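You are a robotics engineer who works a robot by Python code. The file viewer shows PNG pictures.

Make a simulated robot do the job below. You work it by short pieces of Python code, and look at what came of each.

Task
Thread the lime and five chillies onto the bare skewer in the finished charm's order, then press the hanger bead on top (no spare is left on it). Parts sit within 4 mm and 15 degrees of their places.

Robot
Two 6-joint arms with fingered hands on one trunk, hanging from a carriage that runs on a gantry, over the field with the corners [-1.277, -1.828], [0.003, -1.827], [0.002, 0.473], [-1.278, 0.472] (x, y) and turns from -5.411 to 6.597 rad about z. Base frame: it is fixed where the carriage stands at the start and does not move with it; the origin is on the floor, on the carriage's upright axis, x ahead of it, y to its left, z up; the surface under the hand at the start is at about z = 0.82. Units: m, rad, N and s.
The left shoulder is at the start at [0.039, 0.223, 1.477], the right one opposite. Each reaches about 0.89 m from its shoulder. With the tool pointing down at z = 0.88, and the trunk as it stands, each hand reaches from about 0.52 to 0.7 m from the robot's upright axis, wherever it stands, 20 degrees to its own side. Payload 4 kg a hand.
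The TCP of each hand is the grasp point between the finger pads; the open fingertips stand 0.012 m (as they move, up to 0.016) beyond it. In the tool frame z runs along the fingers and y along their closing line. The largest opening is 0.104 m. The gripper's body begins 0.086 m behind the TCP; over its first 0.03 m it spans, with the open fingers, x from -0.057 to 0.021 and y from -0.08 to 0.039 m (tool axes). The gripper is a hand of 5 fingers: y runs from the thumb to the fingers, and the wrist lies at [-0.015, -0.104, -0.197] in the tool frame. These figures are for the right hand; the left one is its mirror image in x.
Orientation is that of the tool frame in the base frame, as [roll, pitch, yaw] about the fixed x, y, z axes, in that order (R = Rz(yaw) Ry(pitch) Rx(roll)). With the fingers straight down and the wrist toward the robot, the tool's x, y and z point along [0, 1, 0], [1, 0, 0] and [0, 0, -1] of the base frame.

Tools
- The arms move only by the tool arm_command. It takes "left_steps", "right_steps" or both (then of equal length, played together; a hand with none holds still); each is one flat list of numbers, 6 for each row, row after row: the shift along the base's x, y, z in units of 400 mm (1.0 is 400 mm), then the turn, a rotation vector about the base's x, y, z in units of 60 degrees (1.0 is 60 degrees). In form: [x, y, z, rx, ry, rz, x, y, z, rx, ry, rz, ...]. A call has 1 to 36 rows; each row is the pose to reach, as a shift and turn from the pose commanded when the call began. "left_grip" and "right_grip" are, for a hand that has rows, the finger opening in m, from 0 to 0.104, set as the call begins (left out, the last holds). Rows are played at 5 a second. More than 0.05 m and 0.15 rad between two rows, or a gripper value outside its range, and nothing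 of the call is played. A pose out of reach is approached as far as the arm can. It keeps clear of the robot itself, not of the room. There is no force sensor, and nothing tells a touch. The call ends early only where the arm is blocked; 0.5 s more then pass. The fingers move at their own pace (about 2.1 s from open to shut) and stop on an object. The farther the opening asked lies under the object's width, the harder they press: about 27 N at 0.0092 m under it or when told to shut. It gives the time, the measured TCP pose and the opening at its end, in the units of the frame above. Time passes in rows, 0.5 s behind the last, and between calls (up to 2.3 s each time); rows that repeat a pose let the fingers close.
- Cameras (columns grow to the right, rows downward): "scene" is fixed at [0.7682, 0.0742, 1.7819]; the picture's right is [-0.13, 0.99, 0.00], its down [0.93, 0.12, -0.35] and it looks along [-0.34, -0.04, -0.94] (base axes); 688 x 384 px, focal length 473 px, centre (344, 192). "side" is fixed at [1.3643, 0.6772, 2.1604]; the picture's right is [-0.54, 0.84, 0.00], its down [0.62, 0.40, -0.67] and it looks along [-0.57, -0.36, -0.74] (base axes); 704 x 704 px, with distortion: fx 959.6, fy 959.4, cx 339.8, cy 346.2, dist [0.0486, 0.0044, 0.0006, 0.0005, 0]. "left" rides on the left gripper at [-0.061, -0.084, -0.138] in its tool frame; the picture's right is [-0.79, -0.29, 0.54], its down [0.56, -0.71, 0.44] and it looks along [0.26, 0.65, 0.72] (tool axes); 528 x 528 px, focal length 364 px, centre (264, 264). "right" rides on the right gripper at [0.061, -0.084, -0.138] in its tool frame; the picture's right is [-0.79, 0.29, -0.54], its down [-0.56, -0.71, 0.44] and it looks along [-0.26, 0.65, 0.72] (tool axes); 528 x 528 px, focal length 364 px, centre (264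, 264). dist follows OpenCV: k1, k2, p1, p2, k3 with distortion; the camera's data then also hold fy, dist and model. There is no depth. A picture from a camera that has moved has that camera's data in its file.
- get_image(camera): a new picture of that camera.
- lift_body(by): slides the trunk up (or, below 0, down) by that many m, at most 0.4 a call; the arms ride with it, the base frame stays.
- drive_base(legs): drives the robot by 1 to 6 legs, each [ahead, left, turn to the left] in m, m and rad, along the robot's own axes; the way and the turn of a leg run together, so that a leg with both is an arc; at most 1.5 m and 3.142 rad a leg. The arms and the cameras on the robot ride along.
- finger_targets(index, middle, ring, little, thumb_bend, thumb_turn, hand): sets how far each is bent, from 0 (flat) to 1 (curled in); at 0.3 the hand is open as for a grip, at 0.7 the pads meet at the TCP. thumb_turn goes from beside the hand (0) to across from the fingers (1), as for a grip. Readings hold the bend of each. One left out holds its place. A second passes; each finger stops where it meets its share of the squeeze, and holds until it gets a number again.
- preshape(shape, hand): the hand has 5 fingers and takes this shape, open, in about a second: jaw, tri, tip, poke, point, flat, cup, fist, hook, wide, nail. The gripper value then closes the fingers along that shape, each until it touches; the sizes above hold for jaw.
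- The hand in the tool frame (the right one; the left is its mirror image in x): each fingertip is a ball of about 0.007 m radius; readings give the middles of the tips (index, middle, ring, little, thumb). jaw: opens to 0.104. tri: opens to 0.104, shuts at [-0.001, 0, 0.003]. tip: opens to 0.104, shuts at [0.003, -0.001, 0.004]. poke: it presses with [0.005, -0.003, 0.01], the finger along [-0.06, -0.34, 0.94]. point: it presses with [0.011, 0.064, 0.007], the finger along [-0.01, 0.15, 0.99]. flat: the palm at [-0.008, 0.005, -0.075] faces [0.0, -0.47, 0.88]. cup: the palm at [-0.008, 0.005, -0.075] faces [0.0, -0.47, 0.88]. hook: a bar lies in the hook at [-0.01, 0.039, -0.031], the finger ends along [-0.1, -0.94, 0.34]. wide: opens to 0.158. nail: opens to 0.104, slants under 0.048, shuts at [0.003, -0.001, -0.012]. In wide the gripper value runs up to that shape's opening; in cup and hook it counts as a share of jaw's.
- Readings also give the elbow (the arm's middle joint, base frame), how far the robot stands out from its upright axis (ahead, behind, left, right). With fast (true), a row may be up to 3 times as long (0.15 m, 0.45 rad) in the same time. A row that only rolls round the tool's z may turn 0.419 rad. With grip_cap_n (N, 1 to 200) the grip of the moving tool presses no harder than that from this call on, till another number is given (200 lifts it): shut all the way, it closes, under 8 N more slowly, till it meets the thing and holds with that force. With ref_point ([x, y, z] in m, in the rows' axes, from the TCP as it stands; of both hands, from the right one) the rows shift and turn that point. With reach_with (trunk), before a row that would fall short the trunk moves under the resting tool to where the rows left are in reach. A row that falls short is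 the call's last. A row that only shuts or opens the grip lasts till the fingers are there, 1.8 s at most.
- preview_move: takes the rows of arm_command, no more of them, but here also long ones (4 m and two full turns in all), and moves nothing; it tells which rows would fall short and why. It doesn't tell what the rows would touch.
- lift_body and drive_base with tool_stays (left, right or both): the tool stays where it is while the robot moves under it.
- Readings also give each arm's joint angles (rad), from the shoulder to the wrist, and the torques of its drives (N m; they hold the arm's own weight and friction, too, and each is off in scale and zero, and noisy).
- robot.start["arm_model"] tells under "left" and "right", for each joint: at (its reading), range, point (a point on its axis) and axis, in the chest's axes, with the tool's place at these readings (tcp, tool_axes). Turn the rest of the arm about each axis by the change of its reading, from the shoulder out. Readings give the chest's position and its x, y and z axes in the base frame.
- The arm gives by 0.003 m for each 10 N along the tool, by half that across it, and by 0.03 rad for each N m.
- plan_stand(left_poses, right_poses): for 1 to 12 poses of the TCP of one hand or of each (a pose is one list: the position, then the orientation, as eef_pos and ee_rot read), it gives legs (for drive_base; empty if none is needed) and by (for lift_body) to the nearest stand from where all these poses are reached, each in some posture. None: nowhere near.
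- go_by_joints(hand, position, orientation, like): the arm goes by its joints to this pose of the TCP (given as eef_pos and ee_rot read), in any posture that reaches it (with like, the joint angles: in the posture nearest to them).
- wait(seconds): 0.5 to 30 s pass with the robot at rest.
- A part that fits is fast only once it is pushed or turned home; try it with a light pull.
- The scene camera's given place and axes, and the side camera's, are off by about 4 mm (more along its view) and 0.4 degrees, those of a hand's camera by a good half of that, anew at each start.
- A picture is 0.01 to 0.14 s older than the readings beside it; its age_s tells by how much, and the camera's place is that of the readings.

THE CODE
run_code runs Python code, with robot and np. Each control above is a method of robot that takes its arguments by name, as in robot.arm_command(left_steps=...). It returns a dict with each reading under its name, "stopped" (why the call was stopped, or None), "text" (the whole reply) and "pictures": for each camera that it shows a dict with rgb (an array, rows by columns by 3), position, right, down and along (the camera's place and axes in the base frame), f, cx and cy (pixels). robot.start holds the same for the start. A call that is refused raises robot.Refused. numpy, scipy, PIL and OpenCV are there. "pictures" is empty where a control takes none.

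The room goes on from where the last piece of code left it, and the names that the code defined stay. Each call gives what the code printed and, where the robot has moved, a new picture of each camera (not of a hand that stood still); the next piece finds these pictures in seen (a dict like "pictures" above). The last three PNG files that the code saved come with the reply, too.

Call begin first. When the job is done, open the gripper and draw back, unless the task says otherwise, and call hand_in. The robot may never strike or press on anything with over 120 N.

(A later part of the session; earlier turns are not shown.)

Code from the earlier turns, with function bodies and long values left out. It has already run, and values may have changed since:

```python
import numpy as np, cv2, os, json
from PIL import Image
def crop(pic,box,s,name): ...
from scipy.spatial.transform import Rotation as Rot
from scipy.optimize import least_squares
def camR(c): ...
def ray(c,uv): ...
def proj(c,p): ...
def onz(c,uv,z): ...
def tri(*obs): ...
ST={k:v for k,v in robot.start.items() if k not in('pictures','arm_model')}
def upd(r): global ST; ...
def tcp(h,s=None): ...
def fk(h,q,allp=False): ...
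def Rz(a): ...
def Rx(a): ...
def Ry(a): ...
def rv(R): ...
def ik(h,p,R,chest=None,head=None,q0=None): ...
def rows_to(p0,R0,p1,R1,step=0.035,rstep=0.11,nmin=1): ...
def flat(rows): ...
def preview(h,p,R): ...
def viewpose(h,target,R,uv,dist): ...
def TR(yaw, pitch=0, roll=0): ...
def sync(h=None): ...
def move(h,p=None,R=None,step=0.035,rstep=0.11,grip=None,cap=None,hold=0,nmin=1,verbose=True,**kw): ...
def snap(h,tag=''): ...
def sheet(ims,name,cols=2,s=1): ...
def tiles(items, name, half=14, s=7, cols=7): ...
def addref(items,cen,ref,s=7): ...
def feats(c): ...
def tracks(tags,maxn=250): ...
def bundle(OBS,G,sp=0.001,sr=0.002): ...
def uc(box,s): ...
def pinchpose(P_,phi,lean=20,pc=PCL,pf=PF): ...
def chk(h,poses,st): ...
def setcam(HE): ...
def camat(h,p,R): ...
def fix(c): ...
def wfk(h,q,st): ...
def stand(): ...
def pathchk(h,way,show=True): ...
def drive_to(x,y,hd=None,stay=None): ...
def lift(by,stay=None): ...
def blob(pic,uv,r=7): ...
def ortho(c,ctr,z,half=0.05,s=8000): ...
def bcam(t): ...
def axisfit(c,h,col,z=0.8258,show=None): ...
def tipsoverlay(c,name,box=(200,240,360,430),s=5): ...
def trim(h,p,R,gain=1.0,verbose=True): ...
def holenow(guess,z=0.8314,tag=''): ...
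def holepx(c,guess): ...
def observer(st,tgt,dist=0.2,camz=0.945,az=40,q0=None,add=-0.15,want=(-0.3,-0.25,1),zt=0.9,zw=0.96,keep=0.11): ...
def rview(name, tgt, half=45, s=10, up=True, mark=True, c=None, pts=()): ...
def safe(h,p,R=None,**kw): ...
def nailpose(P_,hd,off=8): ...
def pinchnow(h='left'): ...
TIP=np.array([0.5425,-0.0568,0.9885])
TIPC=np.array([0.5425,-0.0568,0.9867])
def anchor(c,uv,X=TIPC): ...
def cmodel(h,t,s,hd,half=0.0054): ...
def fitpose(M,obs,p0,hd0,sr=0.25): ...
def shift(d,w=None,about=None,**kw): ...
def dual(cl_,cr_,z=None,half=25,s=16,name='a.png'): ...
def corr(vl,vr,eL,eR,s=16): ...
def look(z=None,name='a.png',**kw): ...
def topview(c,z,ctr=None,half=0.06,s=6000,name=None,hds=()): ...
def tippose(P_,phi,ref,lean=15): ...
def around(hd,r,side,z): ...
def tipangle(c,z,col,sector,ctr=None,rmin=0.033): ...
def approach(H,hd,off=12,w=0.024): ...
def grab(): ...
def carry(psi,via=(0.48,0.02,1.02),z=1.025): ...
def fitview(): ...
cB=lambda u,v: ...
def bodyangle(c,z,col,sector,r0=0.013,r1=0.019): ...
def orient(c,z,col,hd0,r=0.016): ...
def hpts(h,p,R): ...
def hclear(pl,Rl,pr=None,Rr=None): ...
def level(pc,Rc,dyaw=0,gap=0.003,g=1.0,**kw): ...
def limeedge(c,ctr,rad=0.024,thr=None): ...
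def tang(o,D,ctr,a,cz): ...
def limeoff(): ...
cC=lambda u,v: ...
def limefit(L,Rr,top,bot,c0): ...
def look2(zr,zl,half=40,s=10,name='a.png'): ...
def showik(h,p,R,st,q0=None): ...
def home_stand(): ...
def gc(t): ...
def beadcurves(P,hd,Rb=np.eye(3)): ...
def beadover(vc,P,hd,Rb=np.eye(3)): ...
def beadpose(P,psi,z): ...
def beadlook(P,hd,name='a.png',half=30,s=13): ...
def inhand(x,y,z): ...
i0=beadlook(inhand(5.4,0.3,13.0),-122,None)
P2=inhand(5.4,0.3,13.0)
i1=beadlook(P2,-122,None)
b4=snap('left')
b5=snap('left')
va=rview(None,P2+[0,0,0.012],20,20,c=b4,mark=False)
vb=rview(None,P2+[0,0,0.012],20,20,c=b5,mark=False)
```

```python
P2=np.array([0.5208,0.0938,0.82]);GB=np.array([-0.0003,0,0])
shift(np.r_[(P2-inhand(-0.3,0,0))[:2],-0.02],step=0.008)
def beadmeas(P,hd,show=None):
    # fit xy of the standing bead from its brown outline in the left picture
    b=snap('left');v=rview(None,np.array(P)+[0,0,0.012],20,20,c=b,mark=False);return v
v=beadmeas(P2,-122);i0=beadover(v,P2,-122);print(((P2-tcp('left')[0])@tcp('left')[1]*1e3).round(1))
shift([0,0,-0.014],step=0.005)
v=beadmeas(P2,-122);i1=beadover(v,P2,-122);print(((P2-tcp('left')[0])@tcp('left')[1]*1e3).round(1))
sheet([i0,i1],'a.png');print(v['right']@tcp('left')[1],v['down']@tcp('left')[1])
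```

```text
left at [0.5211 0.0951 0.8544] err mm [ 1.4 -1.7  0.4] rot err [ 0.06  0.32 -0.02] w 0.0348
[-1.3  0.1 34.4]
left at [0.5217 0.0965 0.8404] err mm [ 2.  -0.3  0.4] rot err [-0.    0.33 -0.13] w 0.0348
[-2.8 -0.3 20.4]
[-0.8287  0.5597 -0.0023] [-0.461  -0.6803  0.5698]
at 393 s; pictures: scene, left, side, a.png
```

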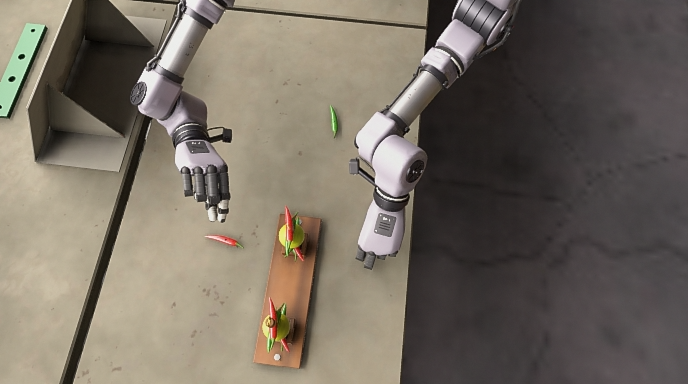

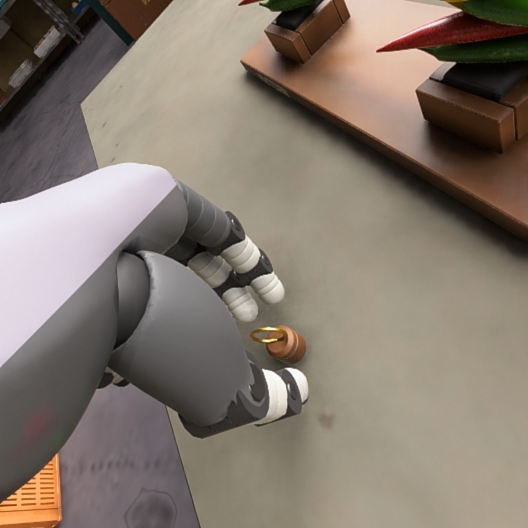

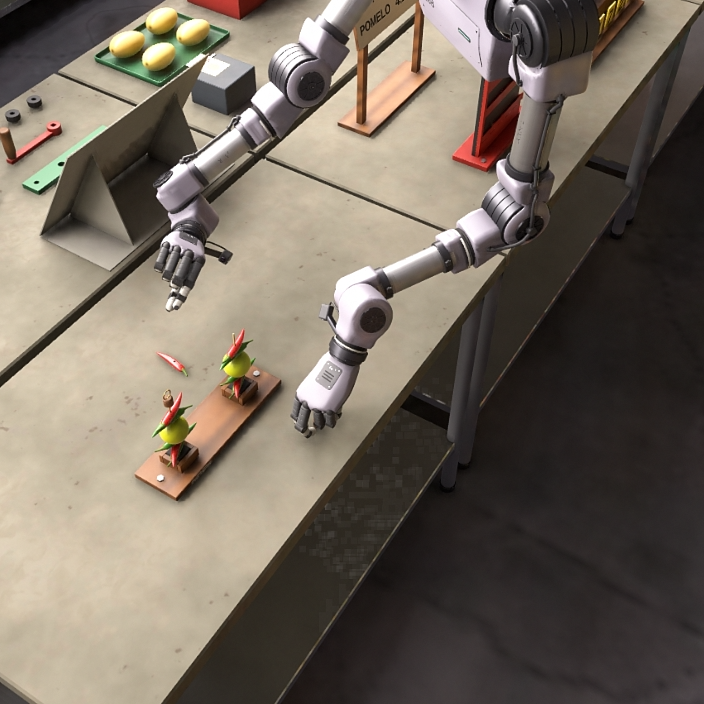

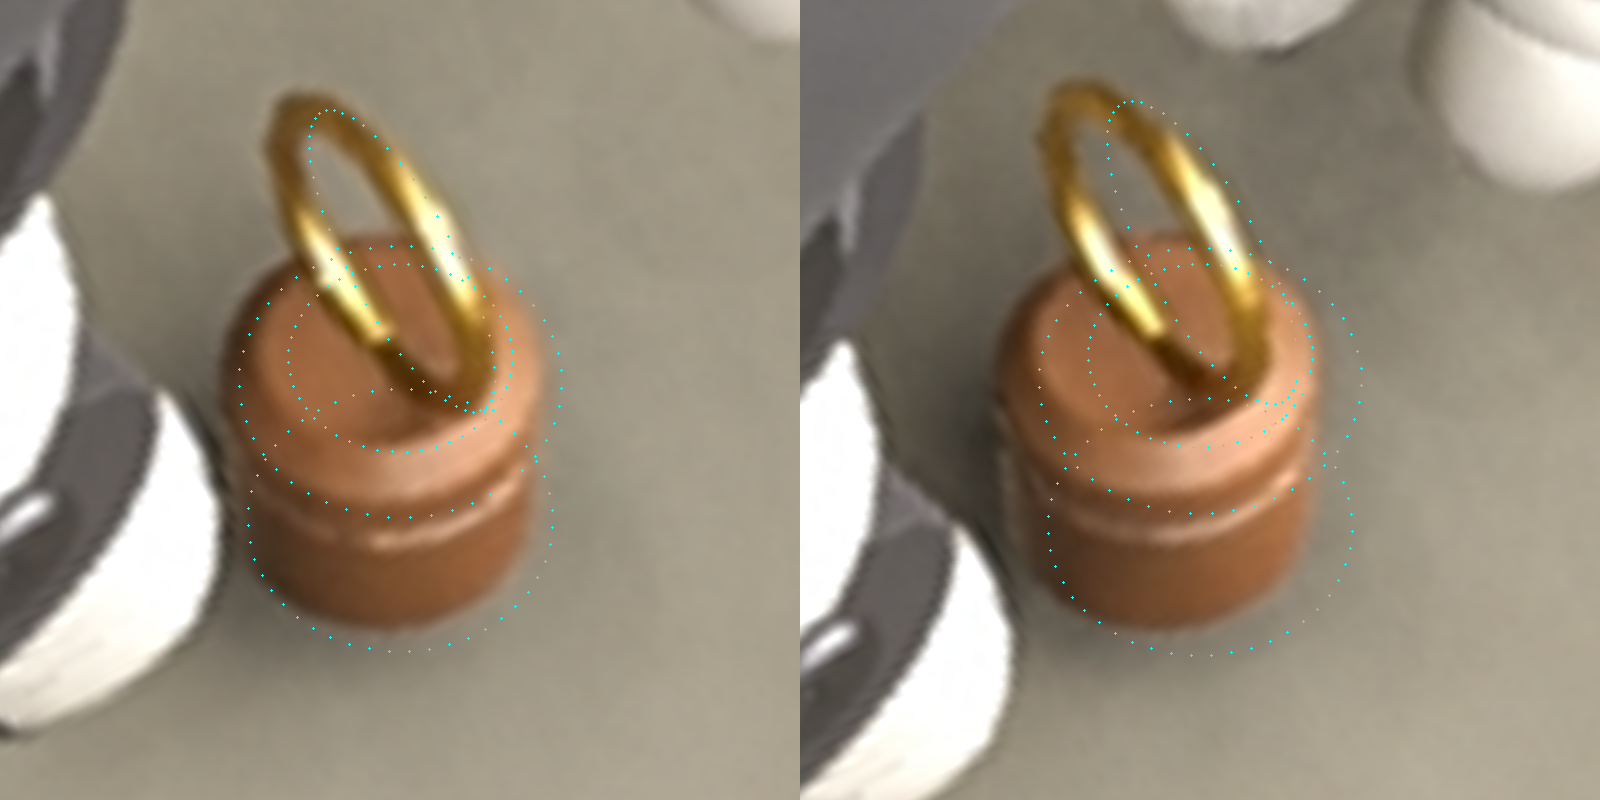

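```python
shift([0,0,-0.0068],step=0.003)
Q=inhand(-0.3,0,0);Q[2]=0.82
v=beadmeas(Q,-119);i1=beadover(v,Q,-119);Image.fromarray(i1).save('a.png');print(tcp('left')[0],ST['left_joint torques'],ST['left_fingertips'])
```

```text
left at [0.5231 0.0953 0.8322] err mm [ 3.4 -1.5 -1. ] rot err [-0.    0.33 -0.07] w 0.0348
[0.5231 0.0953 0.8322] [6.23, 0.67, -0.04, 7.26, -1.02, 0.4, 0.14] [[-0.0083, 0.0239, 0.0034], [0.0112, 0.0239, 0.0045], [0.0254, -0.0069, -0.0557], [0.0419, -0.0089, -0.0618], [-0.0002, -0.0251, 0.0031]]
at 394 s; pictures: scene, left, side, a.png
```

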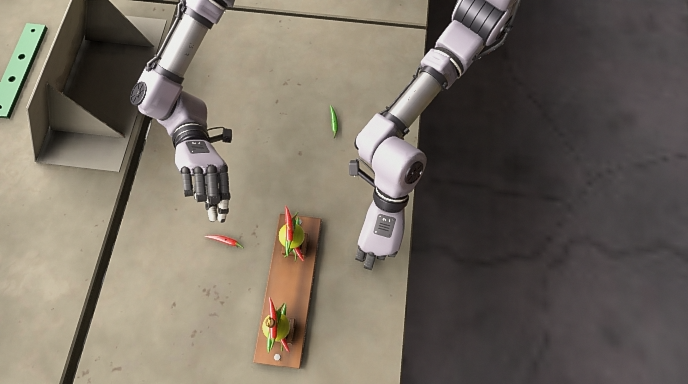

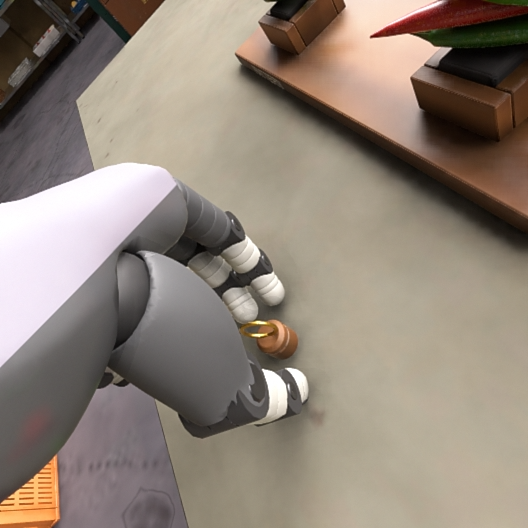

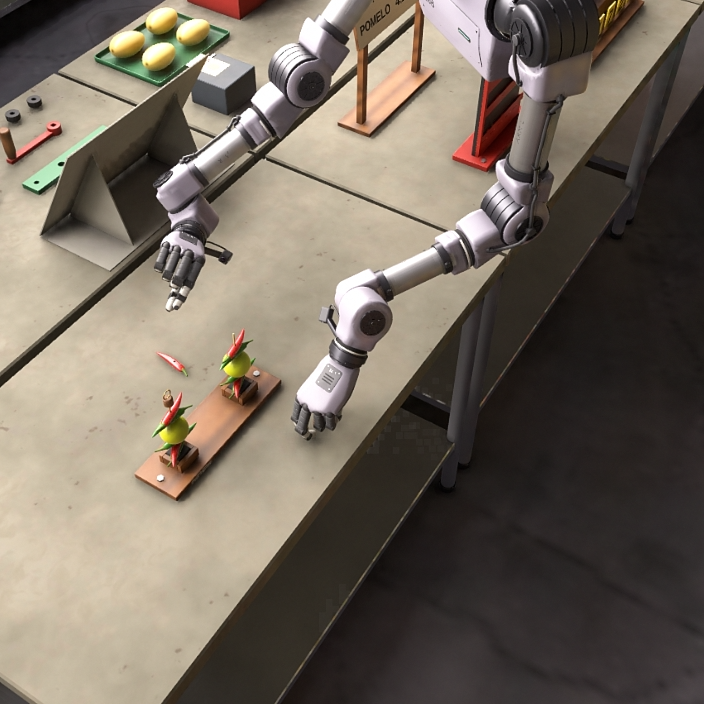

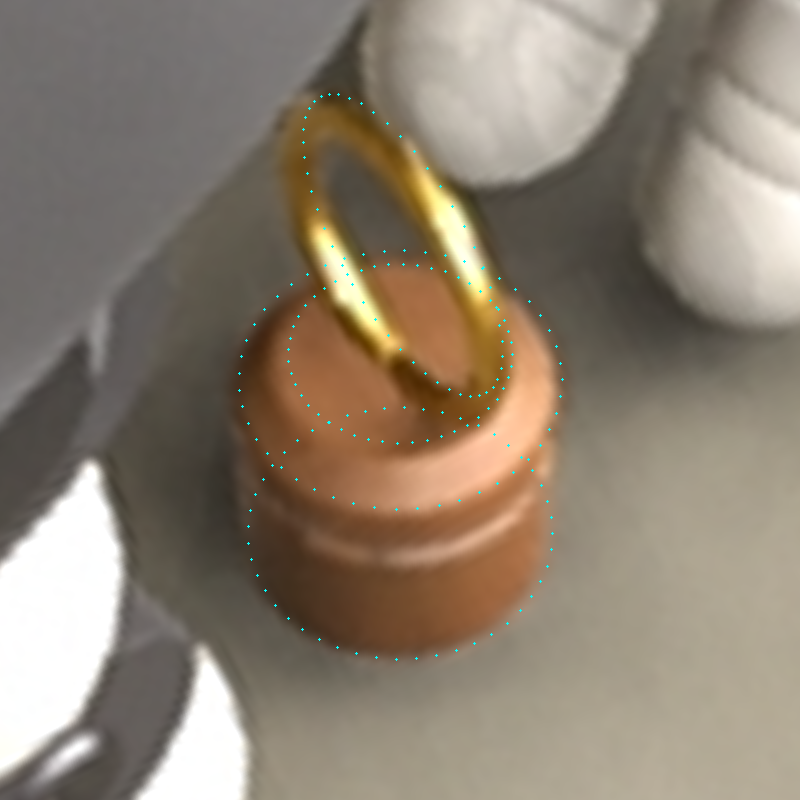

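```python
move('left',grip=0.0,cap=6,hold=8)
i0=beadlook(Q,-119,None)
move('left',grip=0.0,cap=12,hold=8)
i1=beadlook(Q,-119,None);sheet([i0,i1],'a.png')
```

```text
left at [0.5229 0.0955 0.8321] err mm [ 3.2 -1.3 -1.1] rot err [-0.    0.33 -0.07] w 0.0085
bead in tool [-0.4  0.3 12.1] tips [[-7.2, 13.6, 5.2], [10.5, 8.1, 4.3], [0.4, -12.1, 3.0]] w 0.0085 [6.52, 0.59, -0.38, 7.04, -1.09, 0.36, 0.17]
left at [0.5229 0.0954 0.8322] err mm [ 3.2 -1.4 -1. ] rot err [-0.    0.33 -0.07] w 0.0066
bead in tool [-0.4  0.3 12.2] tips [[-7.2, 13.6, 5.2], [10.0, 7.6, 2.6], [0.2, -11.3, 3.1]] w 0.0066 [6.25, 0.67, -0.48, 7.08, -1.07, 0.39, 0.12]
at 399 s; pictures: scene, left, side, a.png
```

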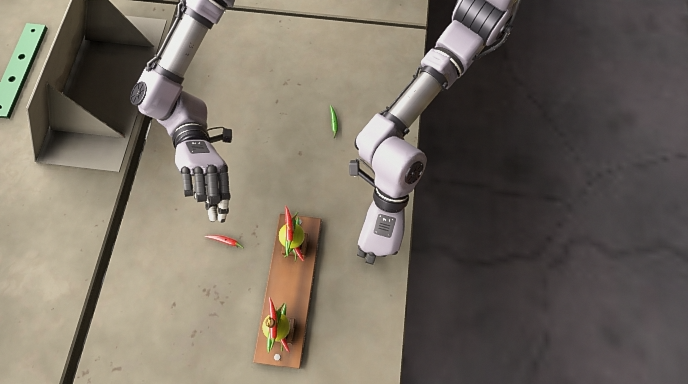

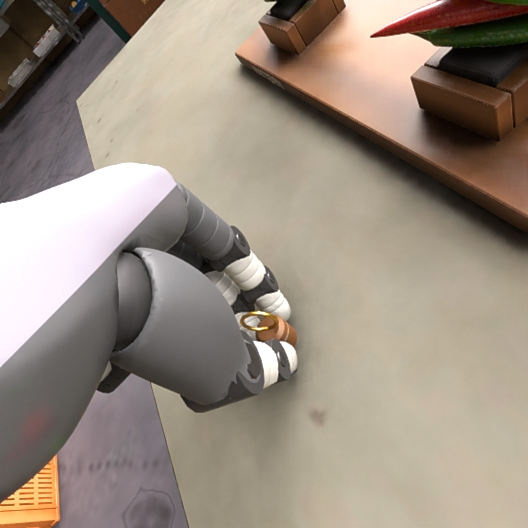

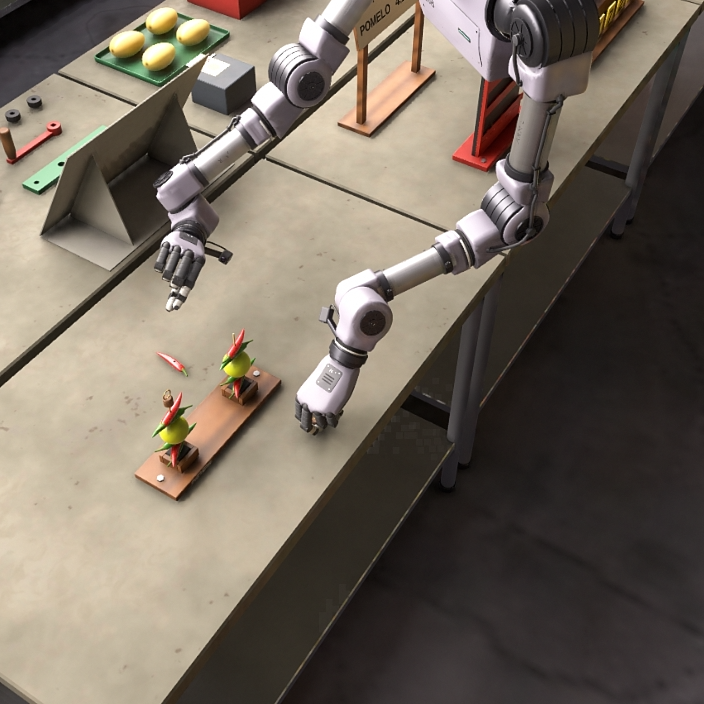

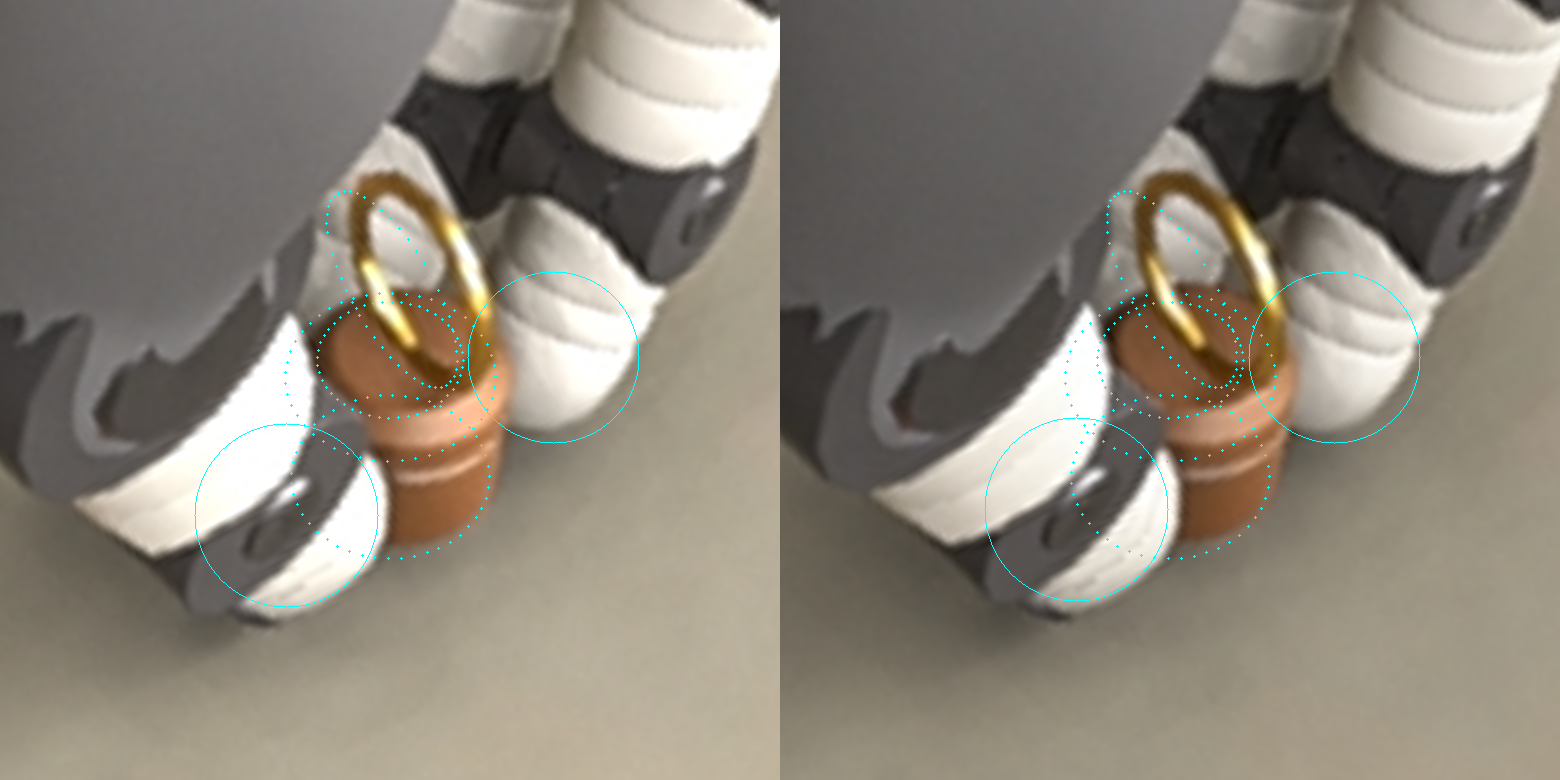

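```python
shift([0,0,0.02],step=0.005)
i0=beadlook(inhand(-0.4,0.3,12.2),-119,None)
w0=beadpose([0.52,0.095],-25,0.95);w1=beadpose([0.52,0.05],-60,1.04);w2=beadpose(TIP,-69,1.04)
print(pathchk('left',[w0,w1,w2]),hclear(*w2))
safe('left',*w0,step=0.02,rstep=0.08);safe('left',*w1,step=0.02,rstep=0.08);safe('left',*w2,step=0.015)
cl_=snap('left');cr_=snap('right')
Pb=inhand(-0.4,1.0,12.2)
vr=rview(None,Pb+[0,0,0.008],30,13,c=cr_,mark=False);vl=rview(None,Pb+[0,0,0.008],30,13,c=cl_,mark=False)
sheet([vr['im'],vl['im']],'a.png');print(ST['left_fingertips'],ST['left_width'])
```

```text
left at [0.5221 0.0953 0.8532] err mm [ 2.4 -1.5  0. ] rot err [-0.    0.33 -0.13] w 0.0066
bead in tool [-0.4  0.3 12.2] tips [[-7.2, 13.6, 5.2], [10.0, 7.6, 2.6], [0.2, -11.3, 3.1]] w 0.0066 [5.69, 0.45, -0.11, 7.09, -0.97, 0.29, 0.13]
left margin 0.38 err 0.0 maxdq 0.22 q [-0.13  0.02  0.    1.91 -0.09 -1.14  0.18] wrist [0.432 0.153 1.147] elbow [0.143 0.275 1.106]
left margin 0.44 err 0.0 maxdq 0.15 q [ 0.05  0.14  0.    2.08  0.39 -1.51 -0.32] wrist [0.481 0.148 1.237] elbow [0.216 0.275 1.113]
left margin 0.3 err 0.0 maxdq 0.17 q [ 0.31 -0.1   0.    1.77  0.26 -1.53 -0.54] wrist [0.519 0.046 1.237] elbow [0.241 0.16  1.134]
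True 0.055
left at [0.5225 0.0945 0.9496] err mm [ 2.4 -0.8 -0.4] rot err [0.21 0.19 0.09] w 0.0065
left at [0.5229 0.0493 1.0406] err mm [ 2.6 -0.9  0.6] rot err [ 0.3  -0.22 -0.21] w 0.0062
left at [ 0.5452 -0.0578  1.0409] err mm [ 2.4 -1.1  0.9] rot err [-0.03  0.17  0.14] w 0.0061
[[-0.0072, 0.0136, 0.0052], [0.0097, 0.0047, 0.0029], [0.0271, -0.004, -0.0662], [0.0435, -0.0071, -0.0696], [0.0001, -0.0092, 0.0017]] 0.0061
at 406 s; pictures: scene, left, side, a.png
```

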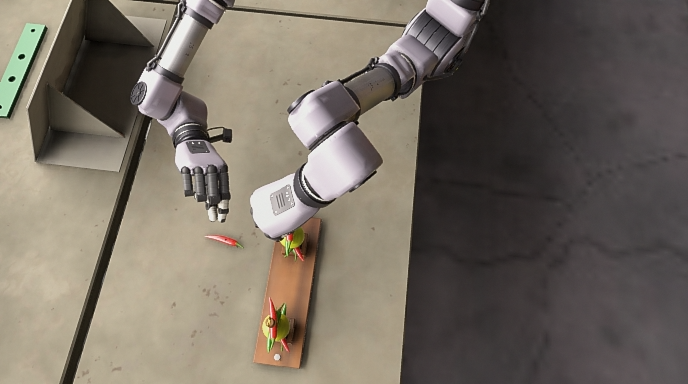

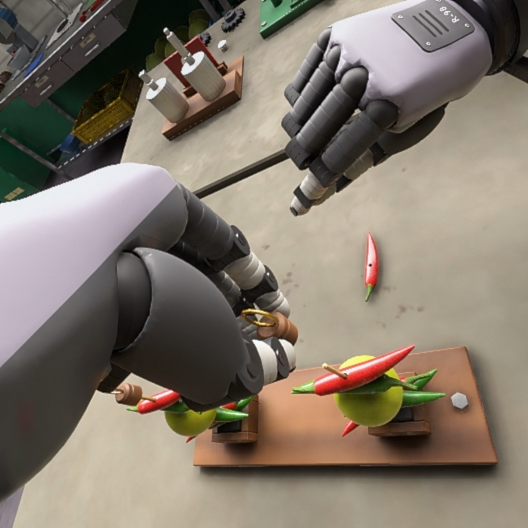

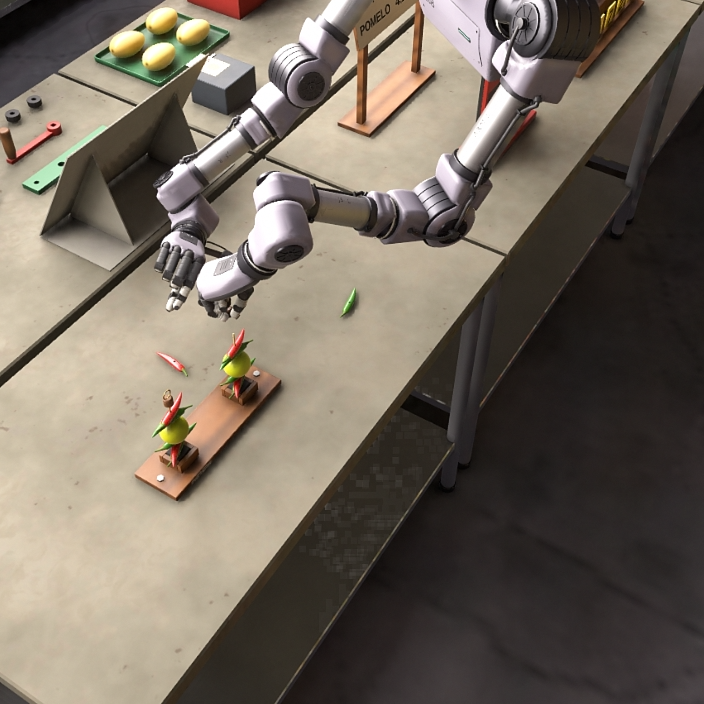

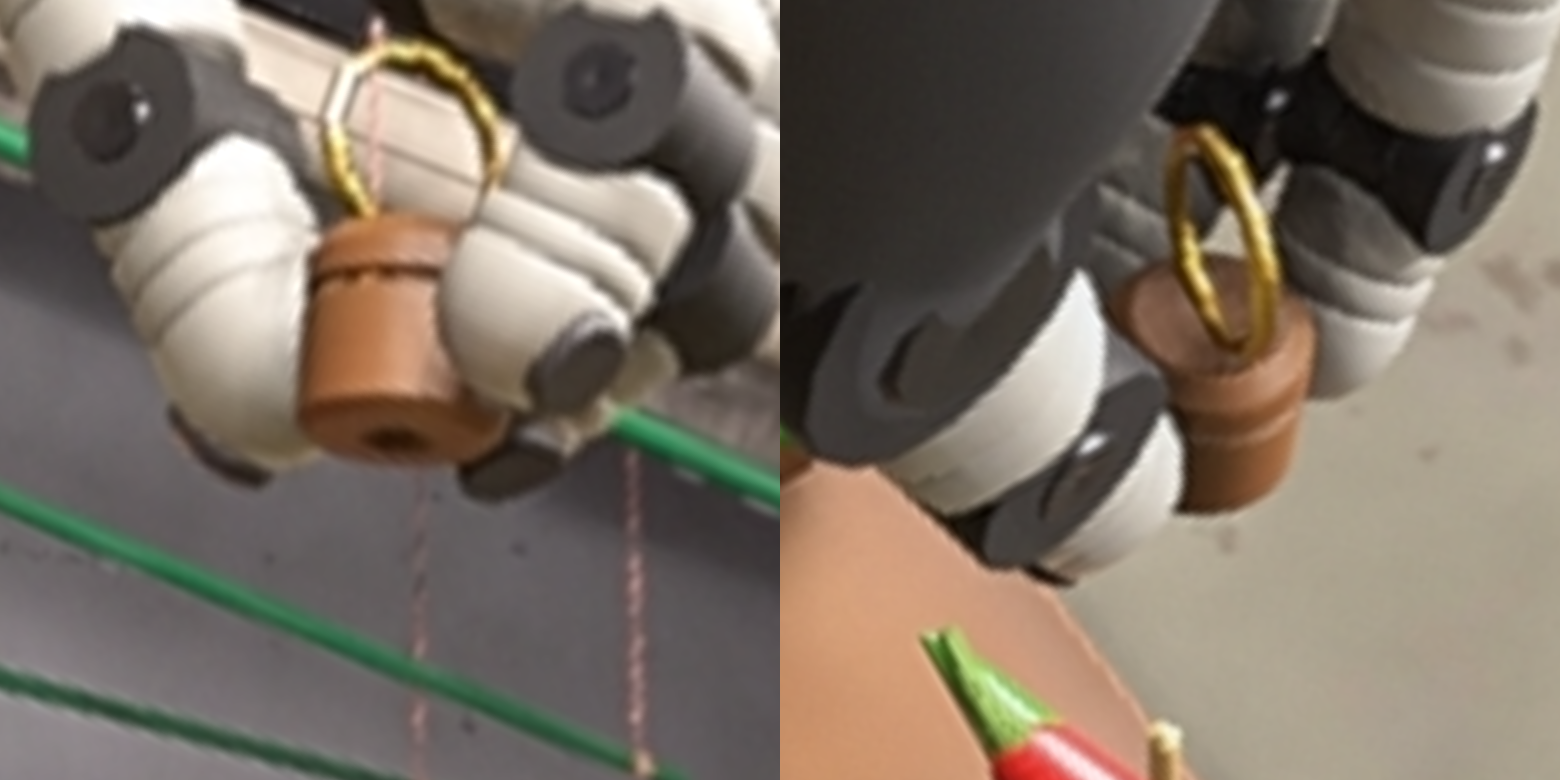

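```python
thd=np.linspace(0,2*np.pi,361)
def beadfit(obs,P0,hd0):
    def model(x):
        R=Rot.from_rotvec([x[3],x[4],0]).as_matrix()@Rz(x[5]);return x[:3],R
    def f(x):
        P,R=model(x);r=[]
        for kind,c,uvs in obs:
            sc=c['f']/np.linalg.norm(P-c['position'])*1e-3
            if kind=='ring':
                U=proj(c,np.c_[0.008*np.cos(thd),0*thd,0.0242+0.008*np.sin(thd)]@R.T+P)
                r+=[np.linalg.norm(U-u,axis=1).min()/sc/0.4 for u in uvs]
            else:
                r+=list((proj(c,P+R@[0,0,kind])-uvs)/sc/0.2)
        return np.array(r)
    s=least_squares(f,np.r_[P0,0,0,np.radians(hd0)],x_scale=[1e-3]*3+[.05]*3,diff_step=None);P,R=model(s.x)
    print('cost',round(s.cost,2),'bottom',P,'-tip',((P-TIP)*1e3).round(1),'axis',R[:,2],'ring hd',np.degrees(s.x[5]).round(1));return P,R
def capfind(c,half=6,s=40):
    return rview(None,TIPC,half,s,c=c,mark=False)
ca=capfind(cr_,10,39);cb=capfind(cl_,10,39)
ringR=[(412,52),(455,72),(488,115),(497,150),(485,195),(365,205),(340,170),(329,130),(340,85),(370,58)]
ringL=[(x-780,y) for x,y in[(1200,135),(1228,160),(1255,215),(1270,280),(1258,335),(1240,348),(1215,330),(1190,270),(1176,200),(1182,150)]]
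Pf,Rf=beadfit([('ring',vr,ringR),('ring',vl,ringL),(0.,vr,(388,437)),(0.016,vl,(432,312))],Pb,0)
sheet([beadover(vr,Pf,0,Rf),beadover(vl,Pf,0,Rf),ca['im'],cb['im']],'a.png')
```

```text
cost 34.21 bottom [ 0.5427 -0.0605  1.0313] -tip [ 0.2 -3.7 42.8] axis [ 0.0428 -0.0641  0.997 ] ring hd -12.1
at 406 s; pictures: a.png
```

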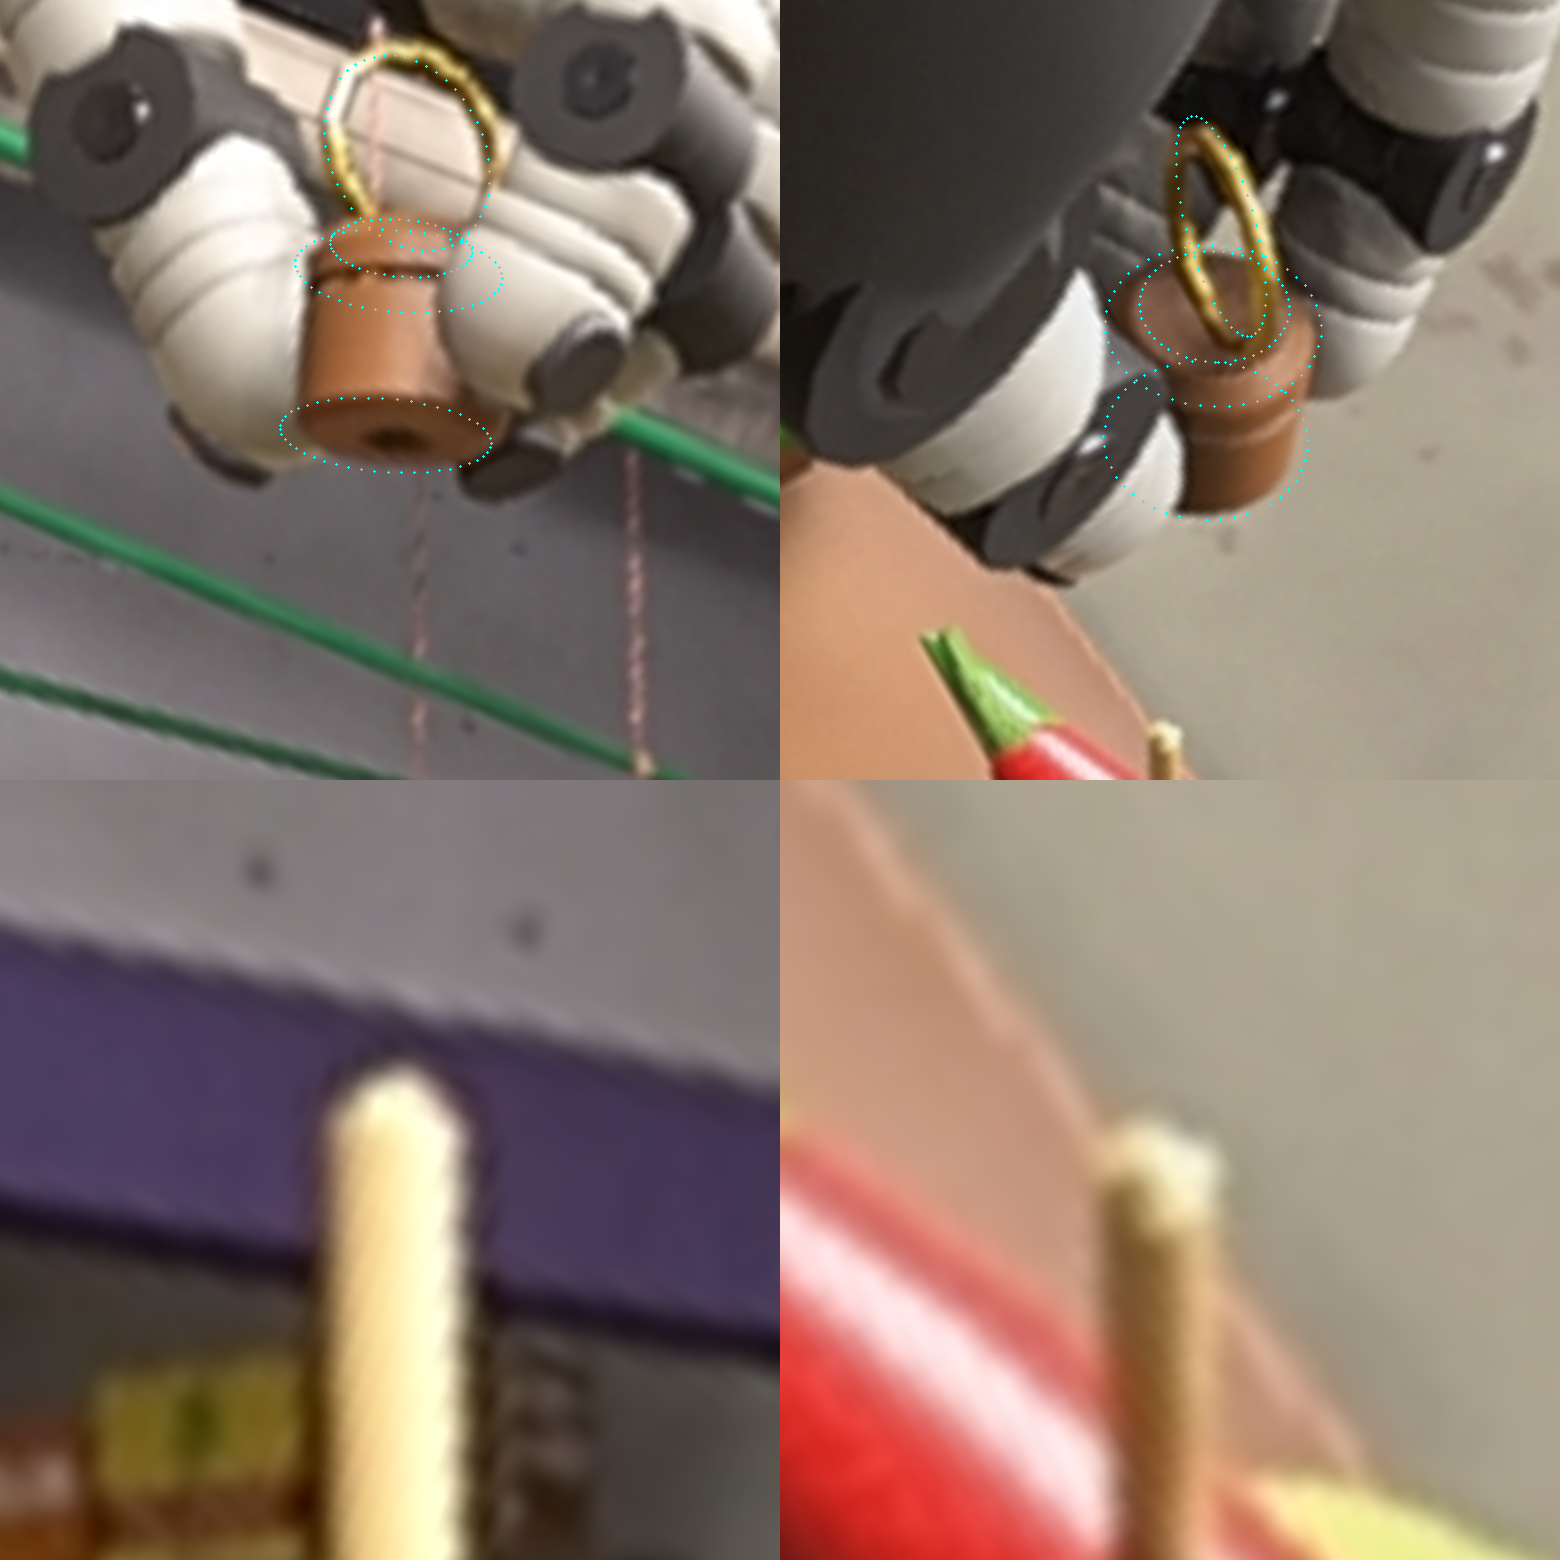

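```python
_,sR=anchor(ca,(398,358));_,sL=anchor(cb,(382,395));print(sR,sL)
vr2=dict(vr,position=vr['position']+sR);vl2=dict(vl,position=vl['position']+sL)
Pf,Rf=beadfit([('ring',vr2,ringR),('ring',vl2,ringL),(0.,vr2,(388,437)),(0.016,vl2,(434,312)),(0.,vl2,(421,442))],Pb,0)
sheet([beadover(vr2,Pf,0,Rf),beadover(vl2,Pf,0,Rf)],'a.png')
p,R=tcp('left');print((Pf-p)@R*1e3,Rf[:,2]@R)
```

```text
[-0.      0.0002 -0.0008] [-0.     -0.0002  0.0001]
cost 11.93 bottom [ 0.5429 -0.0605  1.0308] -tip [ 0.4 -3.7 42.3] axis [ 0.0268 -0.0742  0.9969] ring hd -11.8
[-3.0794  1.7231 10.1486] [-0.0048  0.0782 -0.9969]
at 406 s; pictures: a.png
```

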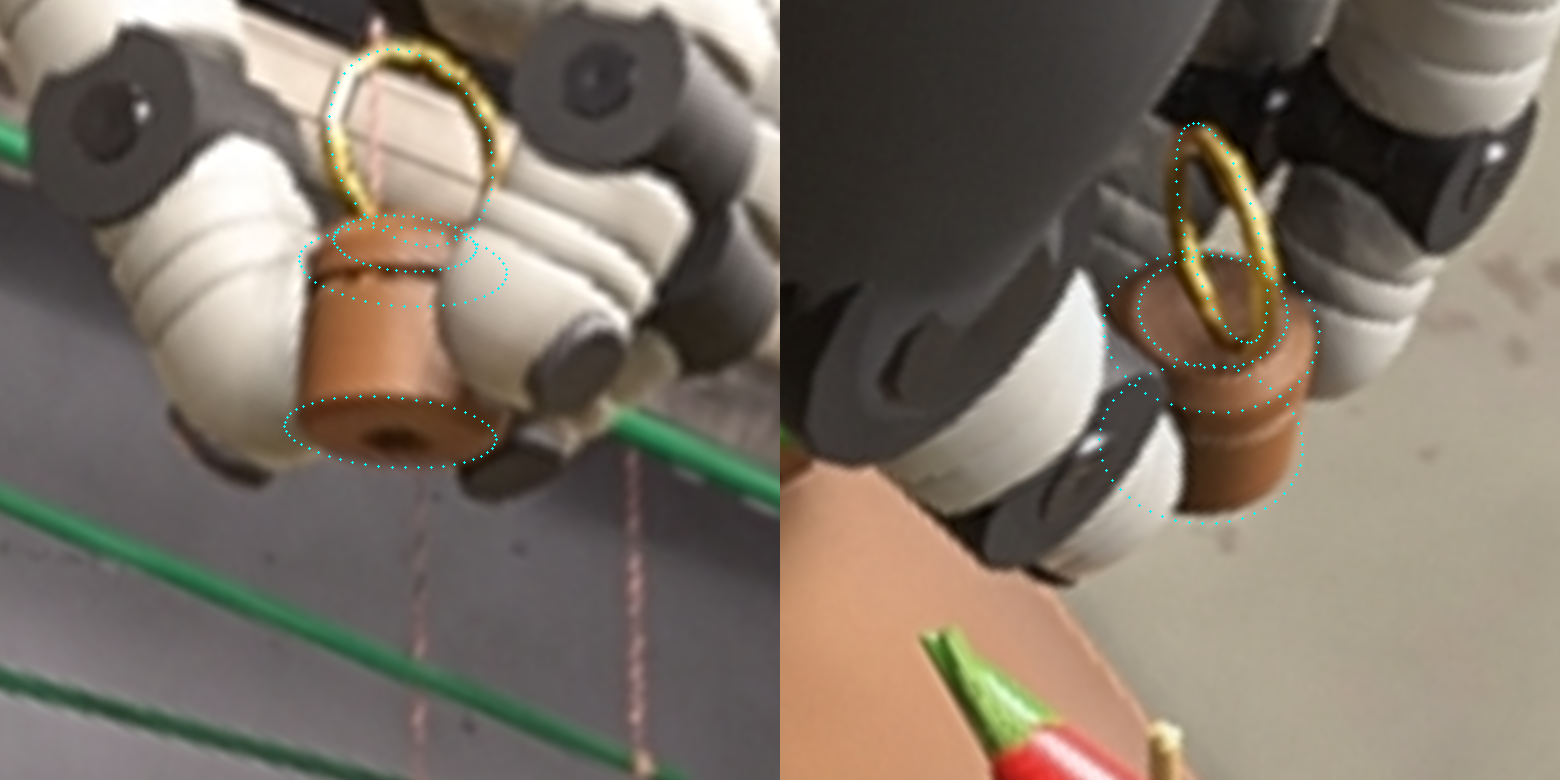

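```python
shift(TIP+[0,0,0.004]-Pf,w=np.r_[np.cross(Rf[:,2],[0,0,1])[:2],np.radians(9)],about=Pf,step=0.012,rstep=0.06,hold=1,cap=7)
def blook(z=TIP[2]+0.008,half=25,s=16,name='a.png'):
    cl_=snap('left');cr_=snap('right');a=rview(None,[TIP[0],TIP[1],z],half,s,c=cr_,mark=False);b=rview(None,[TIP[0],TIP[1],z-0.004],half,s,c=cl_,mark=False);ims=[]
    for v in(a,b):
        im=v['im'].copy();n=im.shape[0]
        for y in range(0,n,16): im[y:y+5,n//2]=(255,0,255)
        ims.append(im)
    if name: sheet(ims,name)
    print('torq',ST['left_joint torques'],'w',ST['left_width'],'tcp',tcp('left')[0],'tips',(np.array(ST['left_fingertips'])[[0,1,4]]*1e3).round(1).tolist());return b,a
vl,vr=blook(z=1.0)
```

```text
left at [ 0.5435 -0.0538  1.0033] err mm [ 1.9 -1.9  1.8] rot err [ 0.39 -0.02 -0.25] w 0.0058
torq [11.48, -1.57, -0.23, 7.6, -0.49, 0.43, 0.08] w 0.0058 tcp [ 0.5435 -0.0538  1.0033] tips [[-7.2, 13.6, 5.2], [9.5, 7.0, 4.8], [-0.4, -11.5, 3.0]]
at 407 s; pictures: scene, left, side, a.png
```

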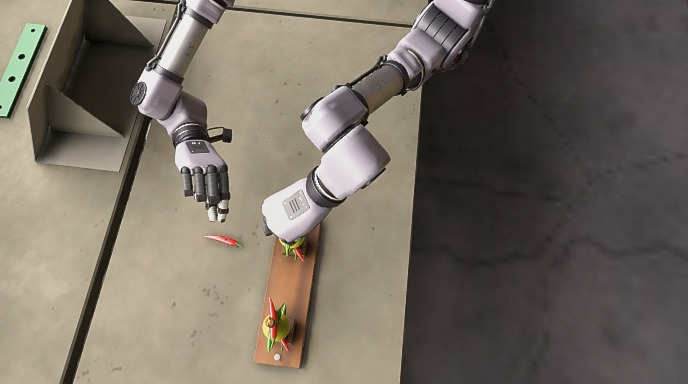

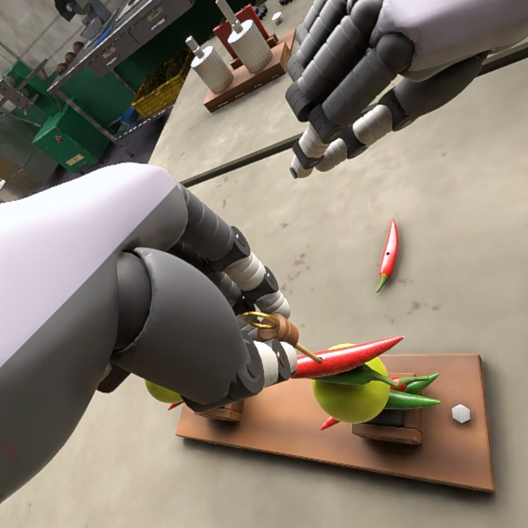

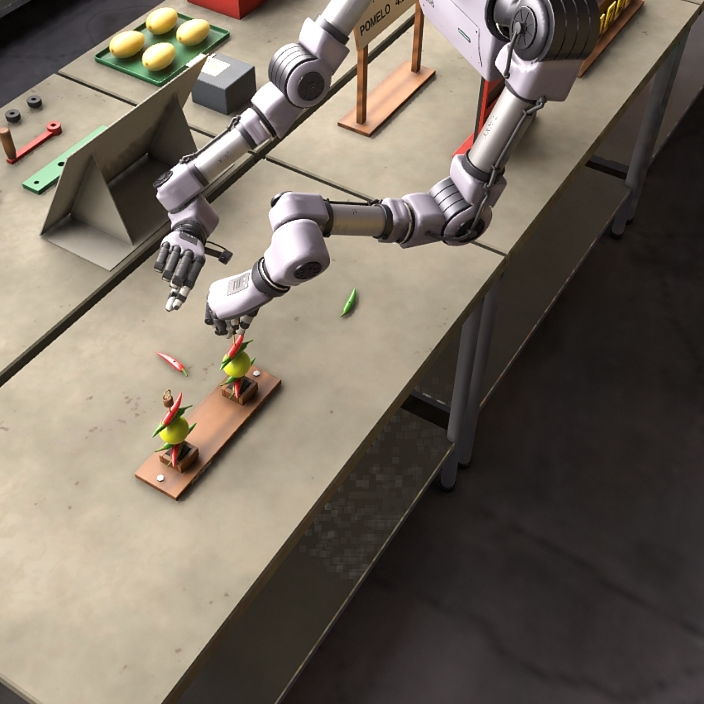

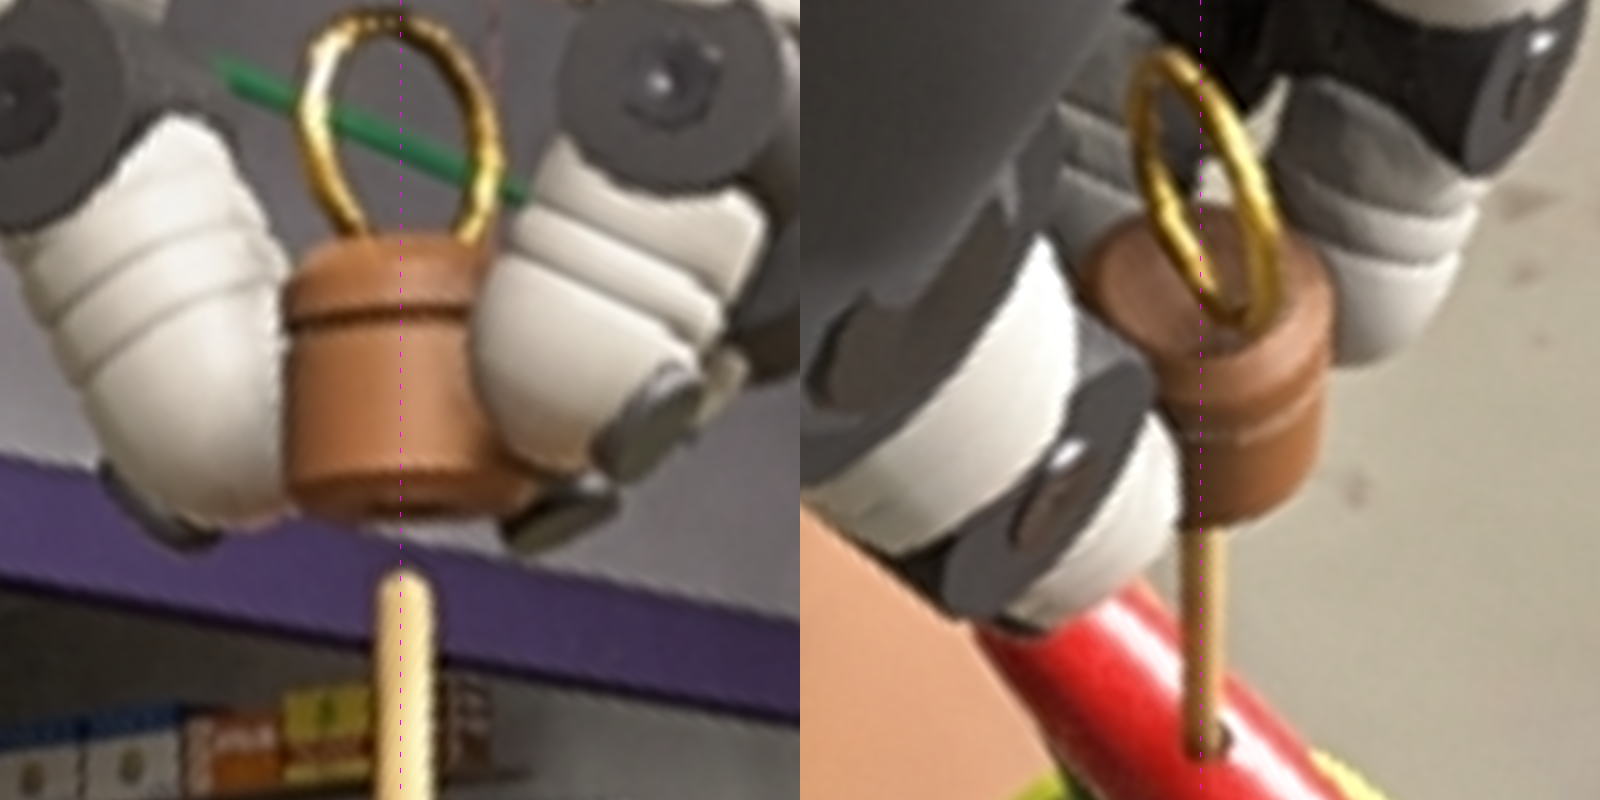

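```python
shift(corr(vl,vr,0,-5)+[0,0,-0.007],step=0.002)
vl,vr=blook(z=0.993)
```

```text
left at [ 0.5434 -0.0531  0.995 ] err mm [ 1.5 -1.   0.5] rot err [ 0.39 -0.02 -0.25] w 0.006
torq [11.13, -1.13, -0.25, 6.84, -0.45, 0.48, 0.12] w 0.006 tcp [ 0.5434 -0.0531  0.995 ] tips [[-7.2, 13.6, 5.2], [9.5, 7.0, 4.8], [-0.4, -11.5, 3.0]]
at 408 s; pictures: scene, left, side, a.png
```

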